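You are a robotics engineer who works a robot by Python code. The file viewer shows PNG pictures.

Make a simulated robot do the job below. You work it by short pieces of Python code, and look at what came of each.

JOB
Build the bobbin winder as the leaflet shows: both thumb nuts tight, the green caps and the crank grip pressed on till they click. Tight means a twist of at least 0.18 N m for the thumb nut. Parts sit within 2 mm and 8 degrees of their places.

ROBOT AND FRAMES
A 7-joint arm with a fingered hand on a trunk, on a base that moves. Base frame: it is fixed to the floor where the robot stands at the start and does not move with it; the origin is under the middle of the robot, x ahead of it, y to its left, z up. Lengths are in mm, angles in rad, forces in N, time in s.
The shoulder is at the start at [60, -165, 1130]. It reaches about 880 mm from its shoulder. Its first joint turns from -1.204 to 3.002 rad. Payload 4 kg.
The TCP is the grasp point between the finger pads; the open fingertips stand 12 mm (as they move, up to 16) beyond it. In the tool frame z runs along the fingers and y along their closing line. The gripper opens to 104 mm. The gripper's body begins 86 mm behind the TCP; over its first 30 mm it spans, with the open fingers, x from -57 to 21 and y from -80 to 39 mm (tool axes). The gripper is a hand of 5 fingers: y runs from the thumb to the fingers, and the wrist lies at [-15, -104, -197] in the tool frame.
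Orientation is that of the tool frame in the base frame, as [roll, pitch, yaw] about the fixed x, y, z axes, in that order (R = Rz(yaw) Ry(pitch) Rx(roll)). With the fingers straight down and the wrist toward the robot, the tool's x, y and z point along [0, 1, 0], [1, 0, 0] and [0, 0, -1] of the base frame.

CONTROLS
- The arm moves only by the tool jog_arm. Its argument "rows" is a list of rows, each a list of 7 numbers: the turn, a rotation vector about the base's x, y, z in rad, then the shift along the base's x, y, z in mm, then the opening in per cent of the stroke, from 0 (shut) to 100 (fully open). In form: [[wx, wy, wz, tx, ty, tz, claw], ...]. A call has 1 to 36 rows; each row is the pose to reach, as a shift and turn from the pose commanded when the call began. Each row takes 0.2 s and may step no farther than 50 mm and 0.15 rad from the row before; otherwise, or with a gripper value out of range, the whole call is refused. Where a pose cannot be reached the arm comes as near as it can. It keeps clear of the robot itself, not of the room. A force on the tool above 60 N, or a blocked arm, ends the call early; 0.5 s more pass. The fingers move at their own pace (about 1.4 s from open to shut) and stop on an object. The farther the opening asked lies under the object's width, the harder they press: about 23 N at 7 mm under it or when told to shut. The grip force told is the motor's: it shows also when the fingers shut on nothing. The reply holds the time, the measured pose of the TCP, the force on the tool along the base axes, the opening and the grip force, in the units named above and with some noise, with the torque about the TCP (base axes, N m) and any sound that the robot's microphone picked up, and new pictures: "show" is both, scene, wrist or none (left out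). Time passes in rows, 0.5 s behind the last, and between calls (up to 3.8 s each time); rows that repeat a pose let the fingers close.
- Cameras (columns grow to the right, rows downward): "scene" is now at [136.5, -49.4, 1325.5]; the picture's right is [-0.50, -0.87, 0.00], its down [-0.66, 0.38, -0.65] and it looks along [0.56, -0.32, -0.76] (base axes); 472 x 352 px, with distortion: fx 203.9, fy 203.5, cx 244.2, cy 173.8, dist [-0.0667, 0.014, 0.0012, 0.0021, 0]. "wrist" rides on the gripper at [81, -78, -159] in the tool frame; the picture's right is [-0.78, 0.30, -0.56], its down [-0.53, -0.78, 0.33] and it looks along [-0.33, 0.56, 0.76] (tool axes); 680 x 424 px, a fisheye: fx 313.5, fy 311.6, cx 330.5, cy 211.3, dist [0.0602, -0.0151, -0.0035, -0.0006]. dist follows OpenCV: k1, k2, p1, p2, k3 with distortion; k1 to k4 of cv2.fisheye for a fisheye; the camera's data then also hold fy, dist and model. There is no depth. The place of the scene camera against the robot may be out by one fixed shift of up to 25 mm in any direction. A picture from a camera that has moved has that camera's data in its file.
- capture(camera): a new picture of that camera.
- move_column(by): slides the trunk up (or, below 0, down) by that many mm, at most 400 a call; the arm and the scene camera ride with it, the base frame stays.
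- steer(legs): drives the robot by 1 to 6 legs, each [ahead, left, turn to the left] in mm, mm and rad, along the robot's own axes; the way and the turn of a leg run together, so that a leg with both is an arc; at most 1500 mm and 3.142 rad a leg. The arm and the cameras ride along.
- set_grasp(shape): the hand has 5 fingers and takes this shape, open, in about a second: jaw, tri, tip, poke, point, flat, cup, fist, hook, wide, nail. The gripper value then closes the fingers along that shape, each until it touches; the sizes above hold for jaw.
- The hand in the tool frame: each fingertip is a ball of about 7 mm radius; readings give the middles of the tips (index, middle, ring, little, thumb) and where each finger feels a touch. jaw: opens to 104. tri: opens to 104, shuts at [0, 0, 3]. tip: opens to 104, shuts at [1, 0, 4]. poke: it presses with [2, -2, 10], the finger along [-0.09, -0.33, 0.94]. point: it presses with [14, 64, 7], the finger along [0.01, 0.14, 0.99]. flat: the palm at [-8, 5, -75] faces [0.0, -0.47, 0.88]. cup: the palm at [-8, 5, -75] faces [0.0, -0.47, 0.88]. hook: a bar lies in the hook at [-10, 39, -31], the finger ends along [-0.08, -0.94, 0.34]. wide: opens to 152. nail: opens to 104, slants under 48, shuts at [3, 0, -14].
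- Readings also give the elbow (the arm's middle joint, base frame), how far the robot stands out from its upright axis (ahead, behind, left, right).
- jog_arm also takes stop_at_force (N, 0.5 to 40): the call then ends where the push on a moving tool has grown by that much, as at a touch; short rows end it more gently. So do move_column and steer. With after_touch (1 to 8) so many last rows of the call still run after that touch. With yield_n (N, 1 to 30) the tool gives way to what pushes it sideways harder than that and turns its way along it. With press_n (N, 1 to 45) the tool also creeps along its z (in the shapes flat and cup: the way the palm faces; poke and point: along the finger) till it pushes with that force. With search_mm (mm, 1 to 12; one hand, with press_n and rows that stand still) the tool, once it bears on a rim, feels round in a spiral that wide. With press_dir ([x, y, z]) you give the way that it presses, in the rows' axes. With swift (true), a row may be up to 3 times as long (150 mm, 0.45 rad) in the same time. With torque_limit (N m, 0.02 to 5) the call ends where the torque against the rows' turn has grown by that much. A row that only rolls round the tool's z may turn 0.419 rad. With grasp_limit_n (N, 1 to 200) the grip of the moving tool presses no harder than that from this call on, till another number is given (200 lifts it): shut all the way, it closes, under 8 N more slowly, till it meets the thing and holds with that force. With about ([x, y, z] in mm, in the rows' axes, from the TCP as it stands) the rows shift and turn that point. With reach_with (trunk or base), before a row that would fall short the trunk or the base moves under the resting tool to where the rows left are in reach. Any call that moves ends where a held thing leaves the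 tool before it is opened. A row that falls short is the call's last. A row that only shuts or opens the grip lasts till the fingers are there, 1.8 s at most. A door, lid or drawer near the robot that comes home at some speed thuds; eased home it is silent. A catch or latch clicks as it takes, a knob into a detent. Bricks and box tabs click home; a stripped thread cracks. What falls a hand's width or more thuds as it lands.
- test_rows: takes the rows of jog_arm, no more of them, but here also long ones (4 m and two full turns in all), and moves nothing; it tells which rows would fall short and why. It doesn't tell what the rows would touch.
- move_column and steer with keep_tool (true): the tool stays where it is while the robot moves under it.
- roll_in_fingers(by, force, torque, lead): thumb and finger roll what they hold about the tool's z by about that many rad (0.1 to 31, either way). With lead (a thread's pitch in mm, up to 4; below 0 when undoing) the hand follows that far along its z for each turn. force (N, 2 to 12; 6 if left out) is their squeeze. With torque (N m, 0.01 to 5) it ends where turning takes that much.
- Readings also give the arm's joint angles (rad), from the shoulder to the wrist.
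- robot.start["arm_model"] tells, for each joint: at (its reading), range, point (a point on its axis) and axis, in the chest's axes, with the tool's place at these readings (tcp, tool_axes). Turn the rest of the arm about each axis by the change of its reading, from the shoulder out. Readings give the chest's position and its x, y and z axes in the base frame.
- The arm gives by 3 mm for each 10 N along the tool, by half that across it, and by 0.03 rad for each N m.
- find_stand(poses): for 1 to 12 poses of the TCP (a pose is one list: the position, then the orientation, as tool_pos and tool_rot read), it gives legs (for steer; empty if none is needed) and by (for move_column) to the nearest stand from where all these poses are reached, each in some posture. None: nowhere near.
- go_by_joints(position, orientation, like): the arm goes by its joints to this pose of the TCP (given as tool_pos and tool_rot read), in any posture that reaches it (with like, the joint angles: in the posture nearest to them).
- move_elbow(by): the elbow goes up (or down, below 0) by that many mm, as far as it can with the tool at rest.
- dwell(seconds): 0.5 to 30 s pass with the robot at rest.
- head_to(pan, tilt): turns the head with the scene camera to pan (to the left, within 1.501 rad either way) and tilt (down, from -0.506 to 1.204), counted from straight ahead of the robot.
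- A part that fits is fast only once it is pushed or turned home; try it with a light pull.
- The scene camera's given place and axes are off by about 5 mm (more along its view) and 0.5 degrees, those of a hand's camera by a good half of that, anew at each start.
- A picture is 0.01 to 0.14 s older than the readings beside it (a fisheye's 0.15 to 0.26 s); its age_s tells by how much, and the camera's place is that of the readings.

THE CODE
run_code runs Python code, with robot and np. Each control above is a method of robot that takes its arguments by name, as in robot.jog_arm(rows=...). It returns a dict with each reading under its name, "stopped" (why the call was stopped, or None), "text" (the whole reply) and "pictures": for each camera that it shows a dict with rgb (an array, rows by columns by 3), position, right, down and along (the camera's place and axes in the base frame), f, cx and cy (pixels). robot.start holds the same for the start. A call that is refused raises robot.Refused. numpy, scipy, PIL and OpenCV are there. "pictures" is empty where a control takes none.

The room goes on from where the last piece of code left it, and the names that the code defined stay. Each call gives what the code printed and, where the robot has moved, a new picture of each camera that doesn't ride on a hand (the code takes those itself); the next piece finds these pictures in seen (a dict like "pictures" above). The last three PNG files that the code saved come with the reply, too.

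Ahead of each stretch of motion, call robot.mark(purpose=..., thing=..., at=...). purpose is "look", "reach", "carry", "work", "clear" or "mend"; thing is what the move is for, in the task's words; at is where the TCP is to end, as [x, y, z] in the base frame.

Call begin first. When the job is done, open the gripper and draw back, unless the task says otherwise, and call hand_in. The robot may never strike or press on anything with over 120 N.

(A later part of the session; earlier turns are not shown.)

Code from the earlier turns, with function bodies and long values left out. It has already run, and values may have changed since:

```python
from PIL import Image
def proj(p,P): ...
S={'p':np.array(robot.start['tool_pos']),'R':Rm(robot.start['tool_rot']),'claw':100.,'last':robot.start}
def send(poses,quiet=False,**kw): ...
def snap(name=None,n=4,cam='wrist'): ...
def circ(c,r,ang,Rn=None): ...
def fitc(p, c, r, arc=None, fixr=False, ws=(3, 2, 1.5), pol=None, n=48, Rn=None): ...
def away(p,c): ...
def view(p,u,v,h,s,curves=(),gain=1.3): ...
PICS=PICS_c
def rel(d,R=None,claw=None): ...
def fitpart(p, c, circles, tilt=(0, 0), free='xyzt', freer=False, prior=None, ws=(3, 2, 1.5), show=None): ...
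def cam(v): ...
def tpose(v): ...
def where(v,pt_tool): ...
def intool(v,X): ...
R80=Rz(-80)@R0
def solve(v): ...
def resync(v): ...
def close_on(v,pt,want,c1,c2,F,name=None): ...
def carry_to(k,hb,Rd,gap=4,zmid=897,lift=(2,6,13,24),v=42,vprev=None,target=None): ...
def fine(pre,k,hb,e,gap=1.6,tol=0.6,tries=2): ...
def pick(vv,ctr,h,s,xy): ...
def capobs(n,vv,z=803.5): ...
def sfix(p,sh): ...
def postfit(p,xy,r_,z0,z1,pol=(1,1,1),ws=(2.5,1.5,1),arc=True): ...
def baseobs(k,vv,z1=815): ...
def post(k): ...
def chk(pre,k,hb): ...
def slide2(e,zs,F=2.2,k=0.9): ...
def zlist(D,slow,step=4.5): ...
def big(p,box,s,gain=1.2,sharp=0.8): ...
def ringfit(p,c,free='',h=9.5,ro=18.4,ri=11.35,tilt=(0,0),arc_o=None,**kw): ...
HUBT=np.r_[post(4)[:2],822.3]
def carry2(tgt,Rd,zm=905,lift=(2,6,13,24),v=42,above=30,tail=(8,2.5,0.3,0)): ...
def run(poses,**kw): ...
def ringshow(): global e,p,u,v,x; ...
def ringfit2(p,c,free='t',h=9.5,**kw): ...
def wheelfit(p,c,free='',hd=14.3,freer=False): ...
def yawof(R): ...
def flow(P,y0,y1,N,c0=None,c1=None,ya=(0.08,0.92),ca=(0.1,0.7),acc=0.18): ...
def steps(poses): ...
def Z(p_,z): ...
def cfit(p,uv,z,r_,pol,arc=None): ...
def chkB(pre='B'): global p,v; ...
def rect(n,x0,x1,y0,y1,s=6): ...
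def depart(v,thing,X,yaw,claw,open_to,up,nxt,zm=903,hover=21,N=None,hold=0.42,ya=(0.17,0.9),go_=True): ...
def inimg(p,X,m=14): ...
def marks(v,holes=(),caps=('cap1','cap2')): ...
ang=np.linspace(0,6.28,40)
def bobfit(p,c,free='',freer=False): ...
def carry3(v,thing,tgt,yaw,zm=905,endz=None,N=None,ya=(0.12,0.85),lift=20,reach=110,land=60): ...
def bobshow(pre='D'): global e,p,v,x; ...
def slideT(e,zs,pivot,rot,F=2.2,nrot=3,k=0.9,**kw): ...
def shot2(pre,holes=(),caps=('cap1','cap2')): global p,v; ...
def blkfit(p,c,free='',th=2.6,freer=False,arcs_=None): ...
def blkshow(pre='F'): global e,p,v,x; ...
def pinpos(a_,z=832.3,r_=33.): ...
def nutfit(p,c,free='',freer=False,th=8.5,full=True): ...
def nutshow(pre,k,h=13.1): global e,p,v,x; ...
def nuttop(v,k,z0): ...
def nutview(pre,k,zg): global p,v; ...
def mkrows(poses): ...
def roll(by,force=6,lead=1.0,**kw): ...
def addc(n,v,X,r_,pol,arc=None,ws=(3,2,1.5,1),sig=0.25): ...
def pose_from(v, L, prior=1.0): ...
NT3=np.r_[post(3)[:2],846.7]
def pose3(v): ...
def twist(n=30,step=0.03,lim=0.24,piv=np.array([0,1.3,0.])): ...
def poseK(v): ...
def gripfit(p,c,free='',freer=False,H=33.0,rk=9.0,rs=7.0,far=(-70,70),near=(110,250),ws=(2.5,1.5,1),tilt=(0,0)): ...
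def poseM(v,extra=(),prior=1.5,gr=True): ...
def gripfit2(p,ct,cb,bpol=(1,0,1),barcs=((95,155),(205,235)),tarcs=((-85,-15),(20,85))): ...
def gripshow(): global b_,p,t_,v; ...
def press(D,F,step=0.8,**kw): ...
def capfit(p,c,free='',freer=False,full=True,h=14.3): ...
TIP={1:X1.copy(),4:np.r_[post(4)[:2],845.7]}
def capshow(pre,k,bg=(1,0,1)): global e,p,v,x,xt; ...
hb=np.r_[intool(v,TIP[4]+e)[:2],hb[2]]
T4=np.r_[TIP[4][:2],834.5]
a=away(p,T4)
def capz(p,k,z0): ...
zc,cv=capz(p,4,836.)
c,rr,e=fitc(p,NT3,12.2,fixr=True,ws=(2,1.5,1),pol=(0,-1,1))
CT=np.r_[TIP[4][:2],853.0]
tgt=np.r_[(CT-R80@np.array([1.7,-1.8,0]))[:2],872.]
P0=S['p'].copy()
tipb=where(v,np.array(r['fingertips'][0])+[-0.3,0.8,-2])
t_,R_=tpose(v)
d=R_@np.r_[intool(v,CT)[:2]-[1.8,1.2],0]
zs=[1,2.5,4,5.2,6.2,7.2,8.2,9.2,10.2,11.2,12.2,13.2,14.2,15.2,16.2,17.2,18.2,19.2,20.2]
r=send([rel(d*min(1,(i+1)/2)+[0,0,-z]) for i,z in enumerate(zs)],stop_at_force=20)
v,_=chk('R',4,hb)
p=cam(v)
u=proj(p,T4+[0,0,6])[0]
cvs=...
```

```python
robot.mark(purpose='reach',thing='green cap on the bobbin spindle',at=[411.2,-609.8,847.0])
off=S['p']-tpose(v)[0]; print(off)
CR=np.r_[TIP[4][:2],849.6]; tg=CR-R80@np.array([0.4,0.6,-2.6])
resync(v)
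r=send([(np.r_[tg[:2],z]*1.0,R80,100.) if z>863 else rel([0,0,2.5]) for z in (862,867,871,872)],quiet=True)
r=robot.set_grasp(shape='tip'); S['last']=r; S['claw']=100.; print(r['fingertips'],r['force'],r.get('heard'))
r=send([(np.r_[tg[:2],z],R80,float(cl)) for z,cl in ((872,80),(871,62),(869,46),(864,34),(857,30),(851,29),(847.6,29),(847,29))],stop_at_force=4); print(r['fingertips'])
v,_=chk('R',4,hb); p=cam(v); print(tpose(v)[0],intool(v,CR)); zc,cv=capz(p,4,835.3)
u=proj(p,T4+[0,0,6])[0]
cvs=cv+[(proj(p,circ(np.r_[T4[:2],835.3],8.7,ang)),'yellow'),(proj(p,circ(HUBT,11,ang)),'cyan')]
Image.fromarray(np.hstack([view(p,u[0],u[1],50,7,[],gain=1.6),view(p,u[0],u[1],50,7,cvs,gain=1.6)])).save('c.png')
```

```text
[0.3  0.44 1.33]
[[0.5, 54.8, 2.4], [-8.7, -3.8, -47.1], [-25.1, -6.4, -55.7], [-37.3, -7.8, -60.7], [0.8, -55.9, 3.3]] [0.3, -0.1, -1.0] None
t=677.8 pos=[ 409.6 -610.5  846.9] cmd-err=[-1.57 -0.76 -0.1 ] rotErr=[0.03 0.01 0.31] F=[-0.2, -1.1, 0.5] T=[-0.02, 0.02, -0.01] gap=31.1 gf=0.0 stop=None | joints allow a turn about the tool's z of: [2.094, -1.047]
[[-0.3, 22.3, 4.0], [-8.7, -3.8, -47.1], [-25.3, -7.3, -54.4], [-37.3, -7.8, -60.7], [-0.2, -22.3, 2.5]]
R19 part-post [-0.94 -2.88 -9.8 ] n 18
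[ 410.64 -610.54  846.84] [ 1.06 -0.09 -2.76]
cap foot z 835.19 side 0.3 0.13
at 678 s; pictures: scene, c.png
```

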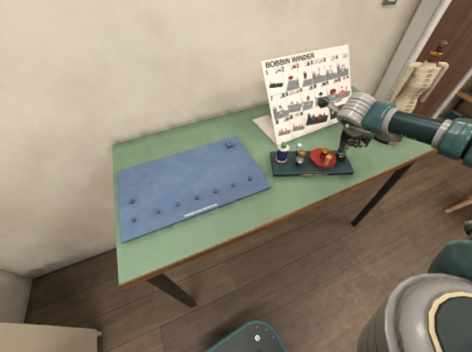

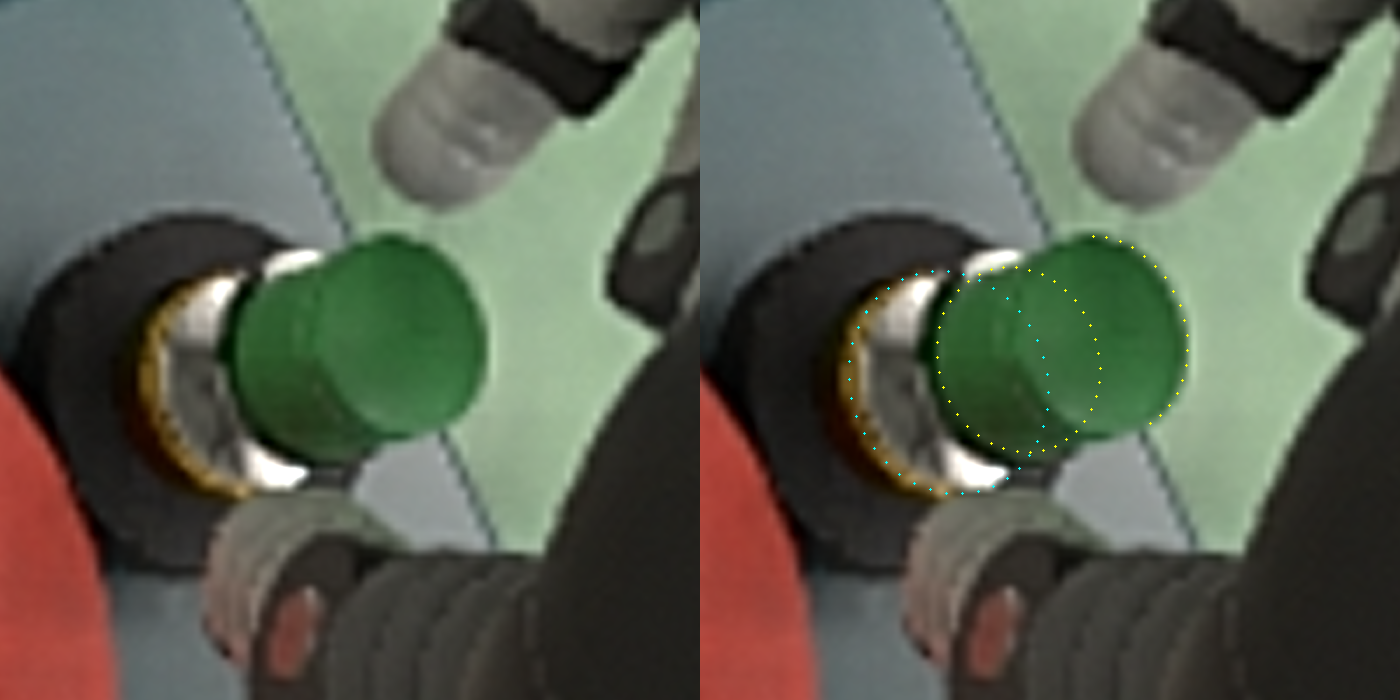

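```python
robot.mark(purpose='work',thing='green cap on the bobbin spindle',at=[411.2,-609.8,849.0])
r=close_on(v,intool(v,CR),np.array([0.2,0.6,-2.9]),23,3,7); print(r.get('touch'))
if r['gripper_force']>3:
    r=send([rel([0,0,z]) for z in (0.8,1.5,2.1,2.6,3.0,3.0,3.0)],stop_at_force=3.5); print(r.get('mean force'),r.get('heard'),r['fingertips'])
v,_=chk('R',4,hb); p=cam(v); print(tpose(v)[0]); u=proj(p,T4+[0,0,6])[0]
cvs=[(proj(p,circ(np.r_[T4[:2],835.3],8.7,ang)),'yellow'),(proj(p,circ(np.r_[T4[:2],849.6],8.8,ang)),'yellow'),(proj(p,circ(HUBT,11,ang)),'cyan')]
Image.fromarray(np.hstack([view(p,u[0],u[1],50,7,[],gain=1.6),view(p,u[0],u[1],50,7,cvs,gain=1.6)])).save('c.png')
```

```text
t=679.7 pos=[ 410.7 -609.3  846. ] cmd-err=[-1.2  -0.4  -0.86] rotErr=[0.03 0.01 0.31] F=[-0.2, -0.5, 0.2] T=[0.0, -0.01, 0.01] gap=17.3 gf=6.9 stop=None | mean force: [0.46, -0.84, -0.11] | touch: [[0.2, 8.4, 2.7], -, -, -, [0.5, -6.8, 2.2]] | joints allow a turn about the tool's z of: [2.094, -1.047]
[[0.3, 13.8, 3.1], [-9.3, -3.6, -54.1], [-25.2, -7.1, -62.5], [-35.5, -7.2, -67.7], [0.5, -13.8, 2.1]]
[[0.2, 8.4, 2.7], None, None, None, [0.5, -6.8, 2.2]]
t=680.8 pos=[ 410.4 -609.2  846.5] cmd-err=[0. 0. 0.] rotErr=[0. 0. 0.] F=[1.8, 0.6, 0.4] T=[0.01, -0.01, 0.02] gap=15.9 gf=6.9 stop=stopped in row 3: the force on the tool changed by as much as was asked; the commanded pose now lies on the row's line, as far along as the tool got | touch: [[-1.1, 10.2, 3.5], -, -, -, [0.7, -8.0, 3.0]] | joints allow a turn about the tool's z of: [2.094, -1.047] | stopped in row 3: the force on the tool changed by as much as was asked; the commanded pose now lies on the row's line, as far along as the tool got
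None None [[0.4, 14.1, 3.6], [-8.3, -2.1, -59.4], [-24.9, -4.8, -65.0], [-37.4, -6.3, -69.7], [1.4, -13.4, 2.2]]
R20 part-post [-1.25 -1.05 -9.78] n 19
[ 410.32 -608.73  846.85]
at 681 s; pictures: scene, c.png
```

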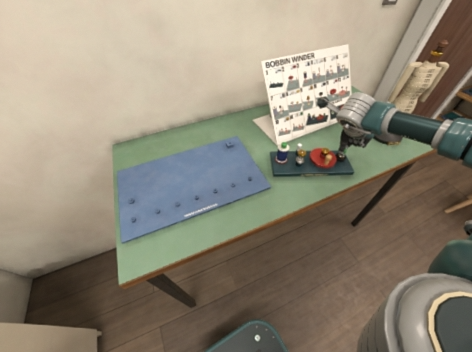

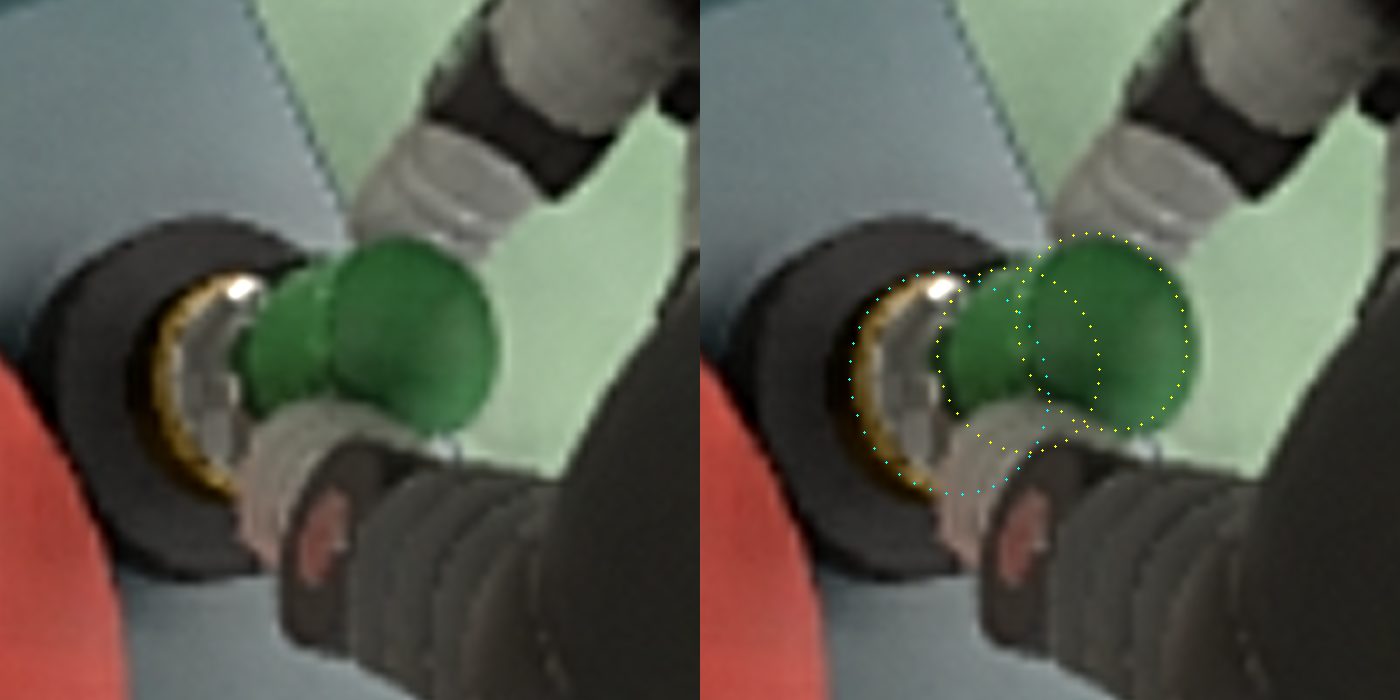

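```python
robot.mark(purpose='clear',thing='bobbin winder',at=[385.0,-620.0,975.0])
r=send([rel([0,0,0],claw=36.)]); print(r.get('heard'),r['fingertips'])
v,_=chk('R',4,hb); p=cam(v); zc,cv=capz(p,4,835.3)
c,rr,e=fitc(p,HUBT,11,arc=[(away(p,T4)+180,70)],fixr=True,ws=(2,1.5,1),pol=(-1,-1,1)); print('hub',c-HUBT,e)
resync(v); P0=S['p'].copy(); tgt=np.array([385.,-620.,975.])
poses=flow([P0,P0+[0,0,25],P0+[-6,-2,70],tgt],yawof(S['R']),-80,9,c1=100.,ca=(0.35,0.95),acc=0.35); poses+= [poses[-1]]*2; print(steps(poses))
r=run(poses); print(r.get('heard'))
v,_=chk('R',4,hb); p=cam(v)
Image.fromarray(big(PICS[v],(0,0,680,424),2,1.2)).save('w.png')
sc=snap('sc5',8,'scene'); Image.fromarray(big(sc,(250,110,380,200),10,1.1)).save('s.png')
```

```text
t=682.5 pos=[ 412.1 -608.6  845.9] cmd-err=[ 1.7  0.6 -0.6] rotErr=[-0.28  0.18 -0.11] F=[0.7, -0.1, 0.7] T=[0.01, 0.02, 0.01] gap=38.6 gf=0.1 stop=None | mean force: [0.78, 0.12, -0.5] | joints allow a turn about the tool's z of: [2.094, -1.047]
None [[0.0, 25.9, 4.3], [-9.3, -3.0, -47.9], [-25.6, -7.0, -56.6], [-37.0, -8.5, -63.4], [0.0, -26.5, 3.1]]
R21 part-post [ -0.74  -1.11 -10.45] n 18
cap foot z 835.05 side 0.2 0.09
hub [0.46 0.47 0.  ] 0.20131458832926802
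(np.float64(22.818636572141063), np.float64(0.0013549951252441845))
t=684.9 pos=[ 385.7 -621.3  974.1] cmd-err=[ 0.7 -1.3 -0.9] rotErr=[-0.03 -0.01 -0.15] F=[0.9, -0.1, -0.3] T=[-0.01, 0.01, -0.02] gap=92.3 gf=0.0 stop=None | mean force: [-0.31, -0.62, -0.12] | joints allow a turn about the tool's z of: [0.698, -0.873]
None
R22 part-post [-26.25 -12.6  118.63] n 41
at 693 s; pictures: scene, w.png, s.png
```

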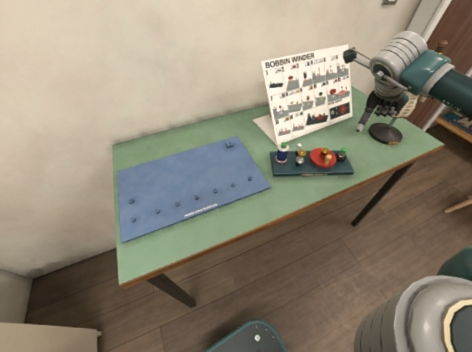

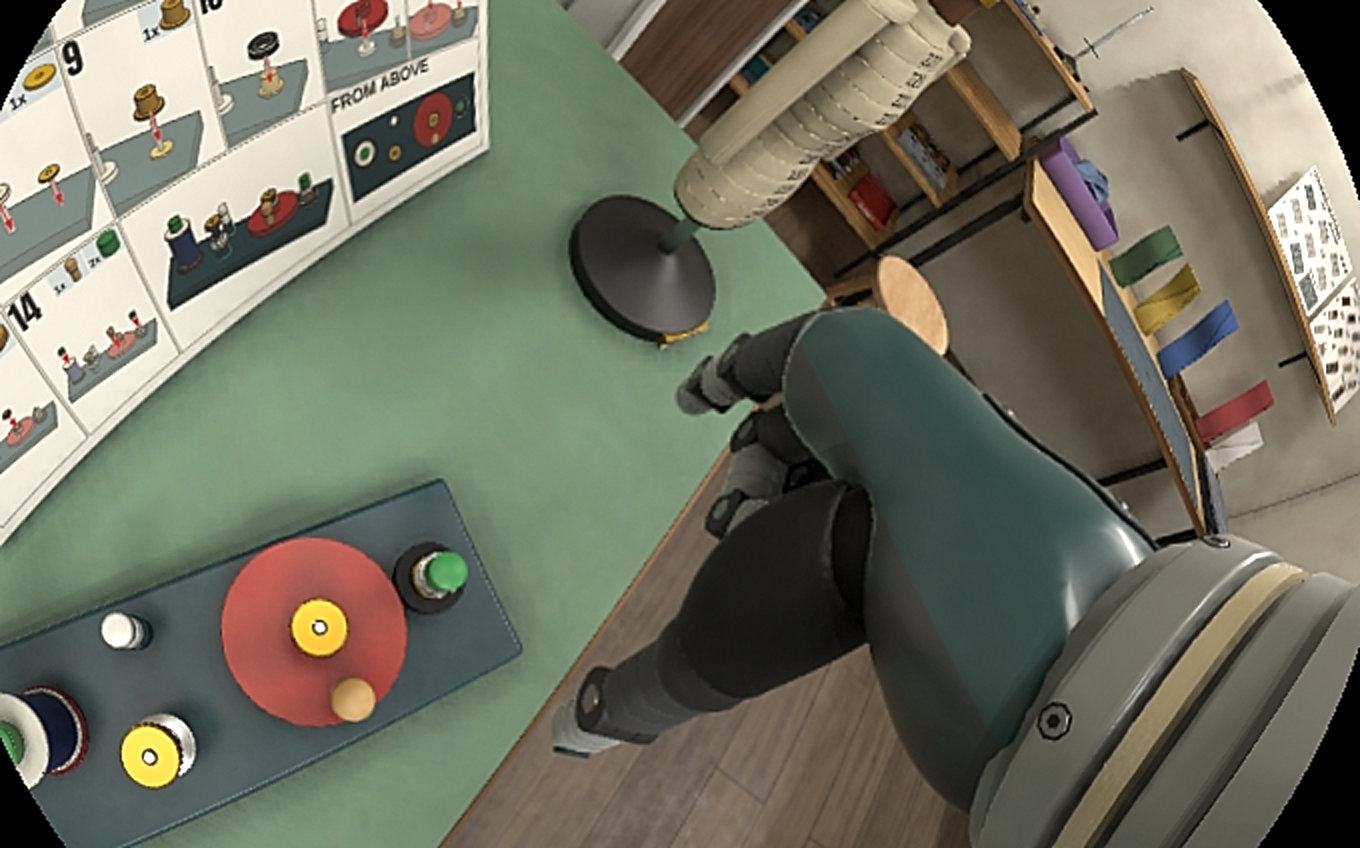

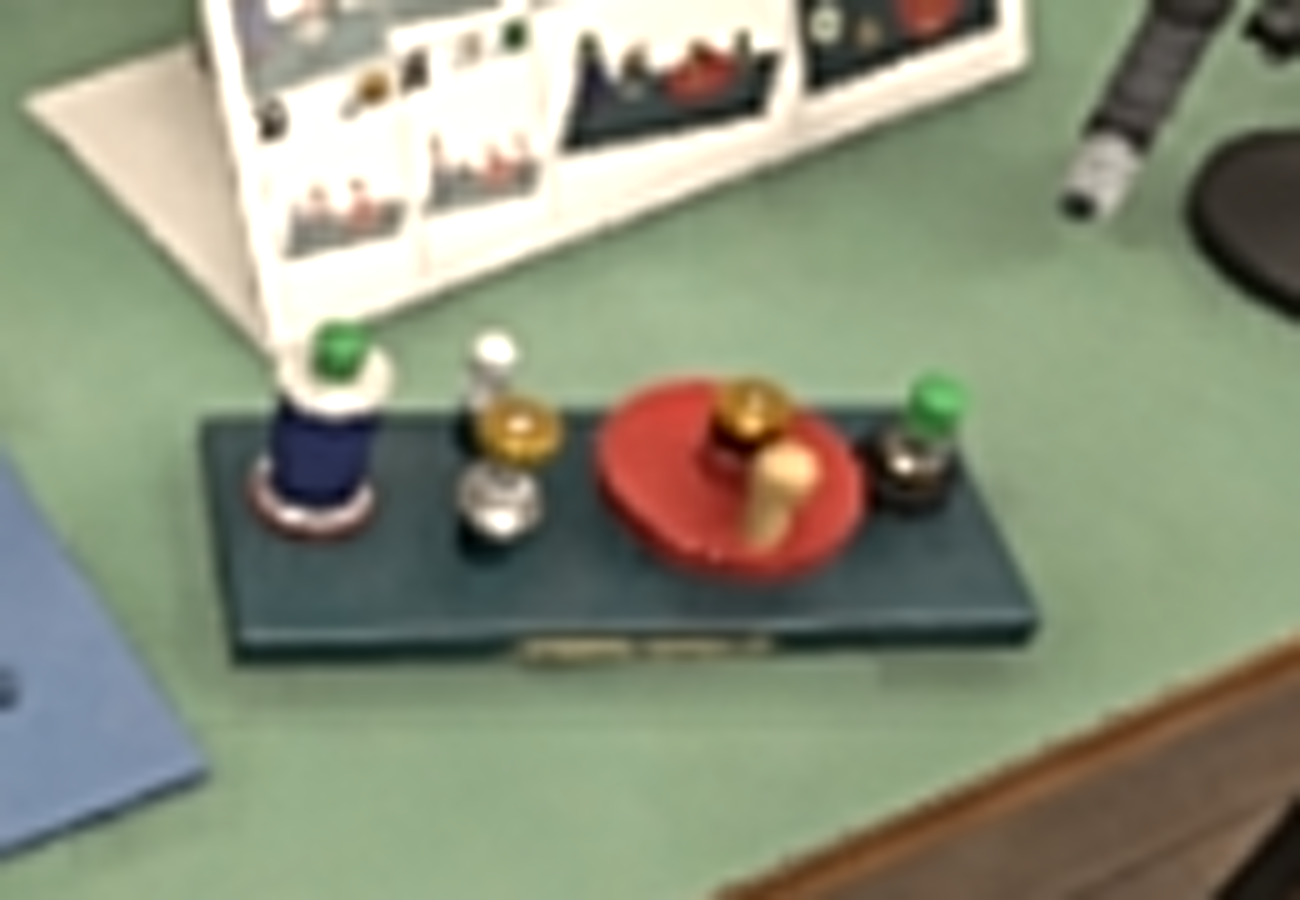

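Request:
hand_in()

```text
Handed in.
```

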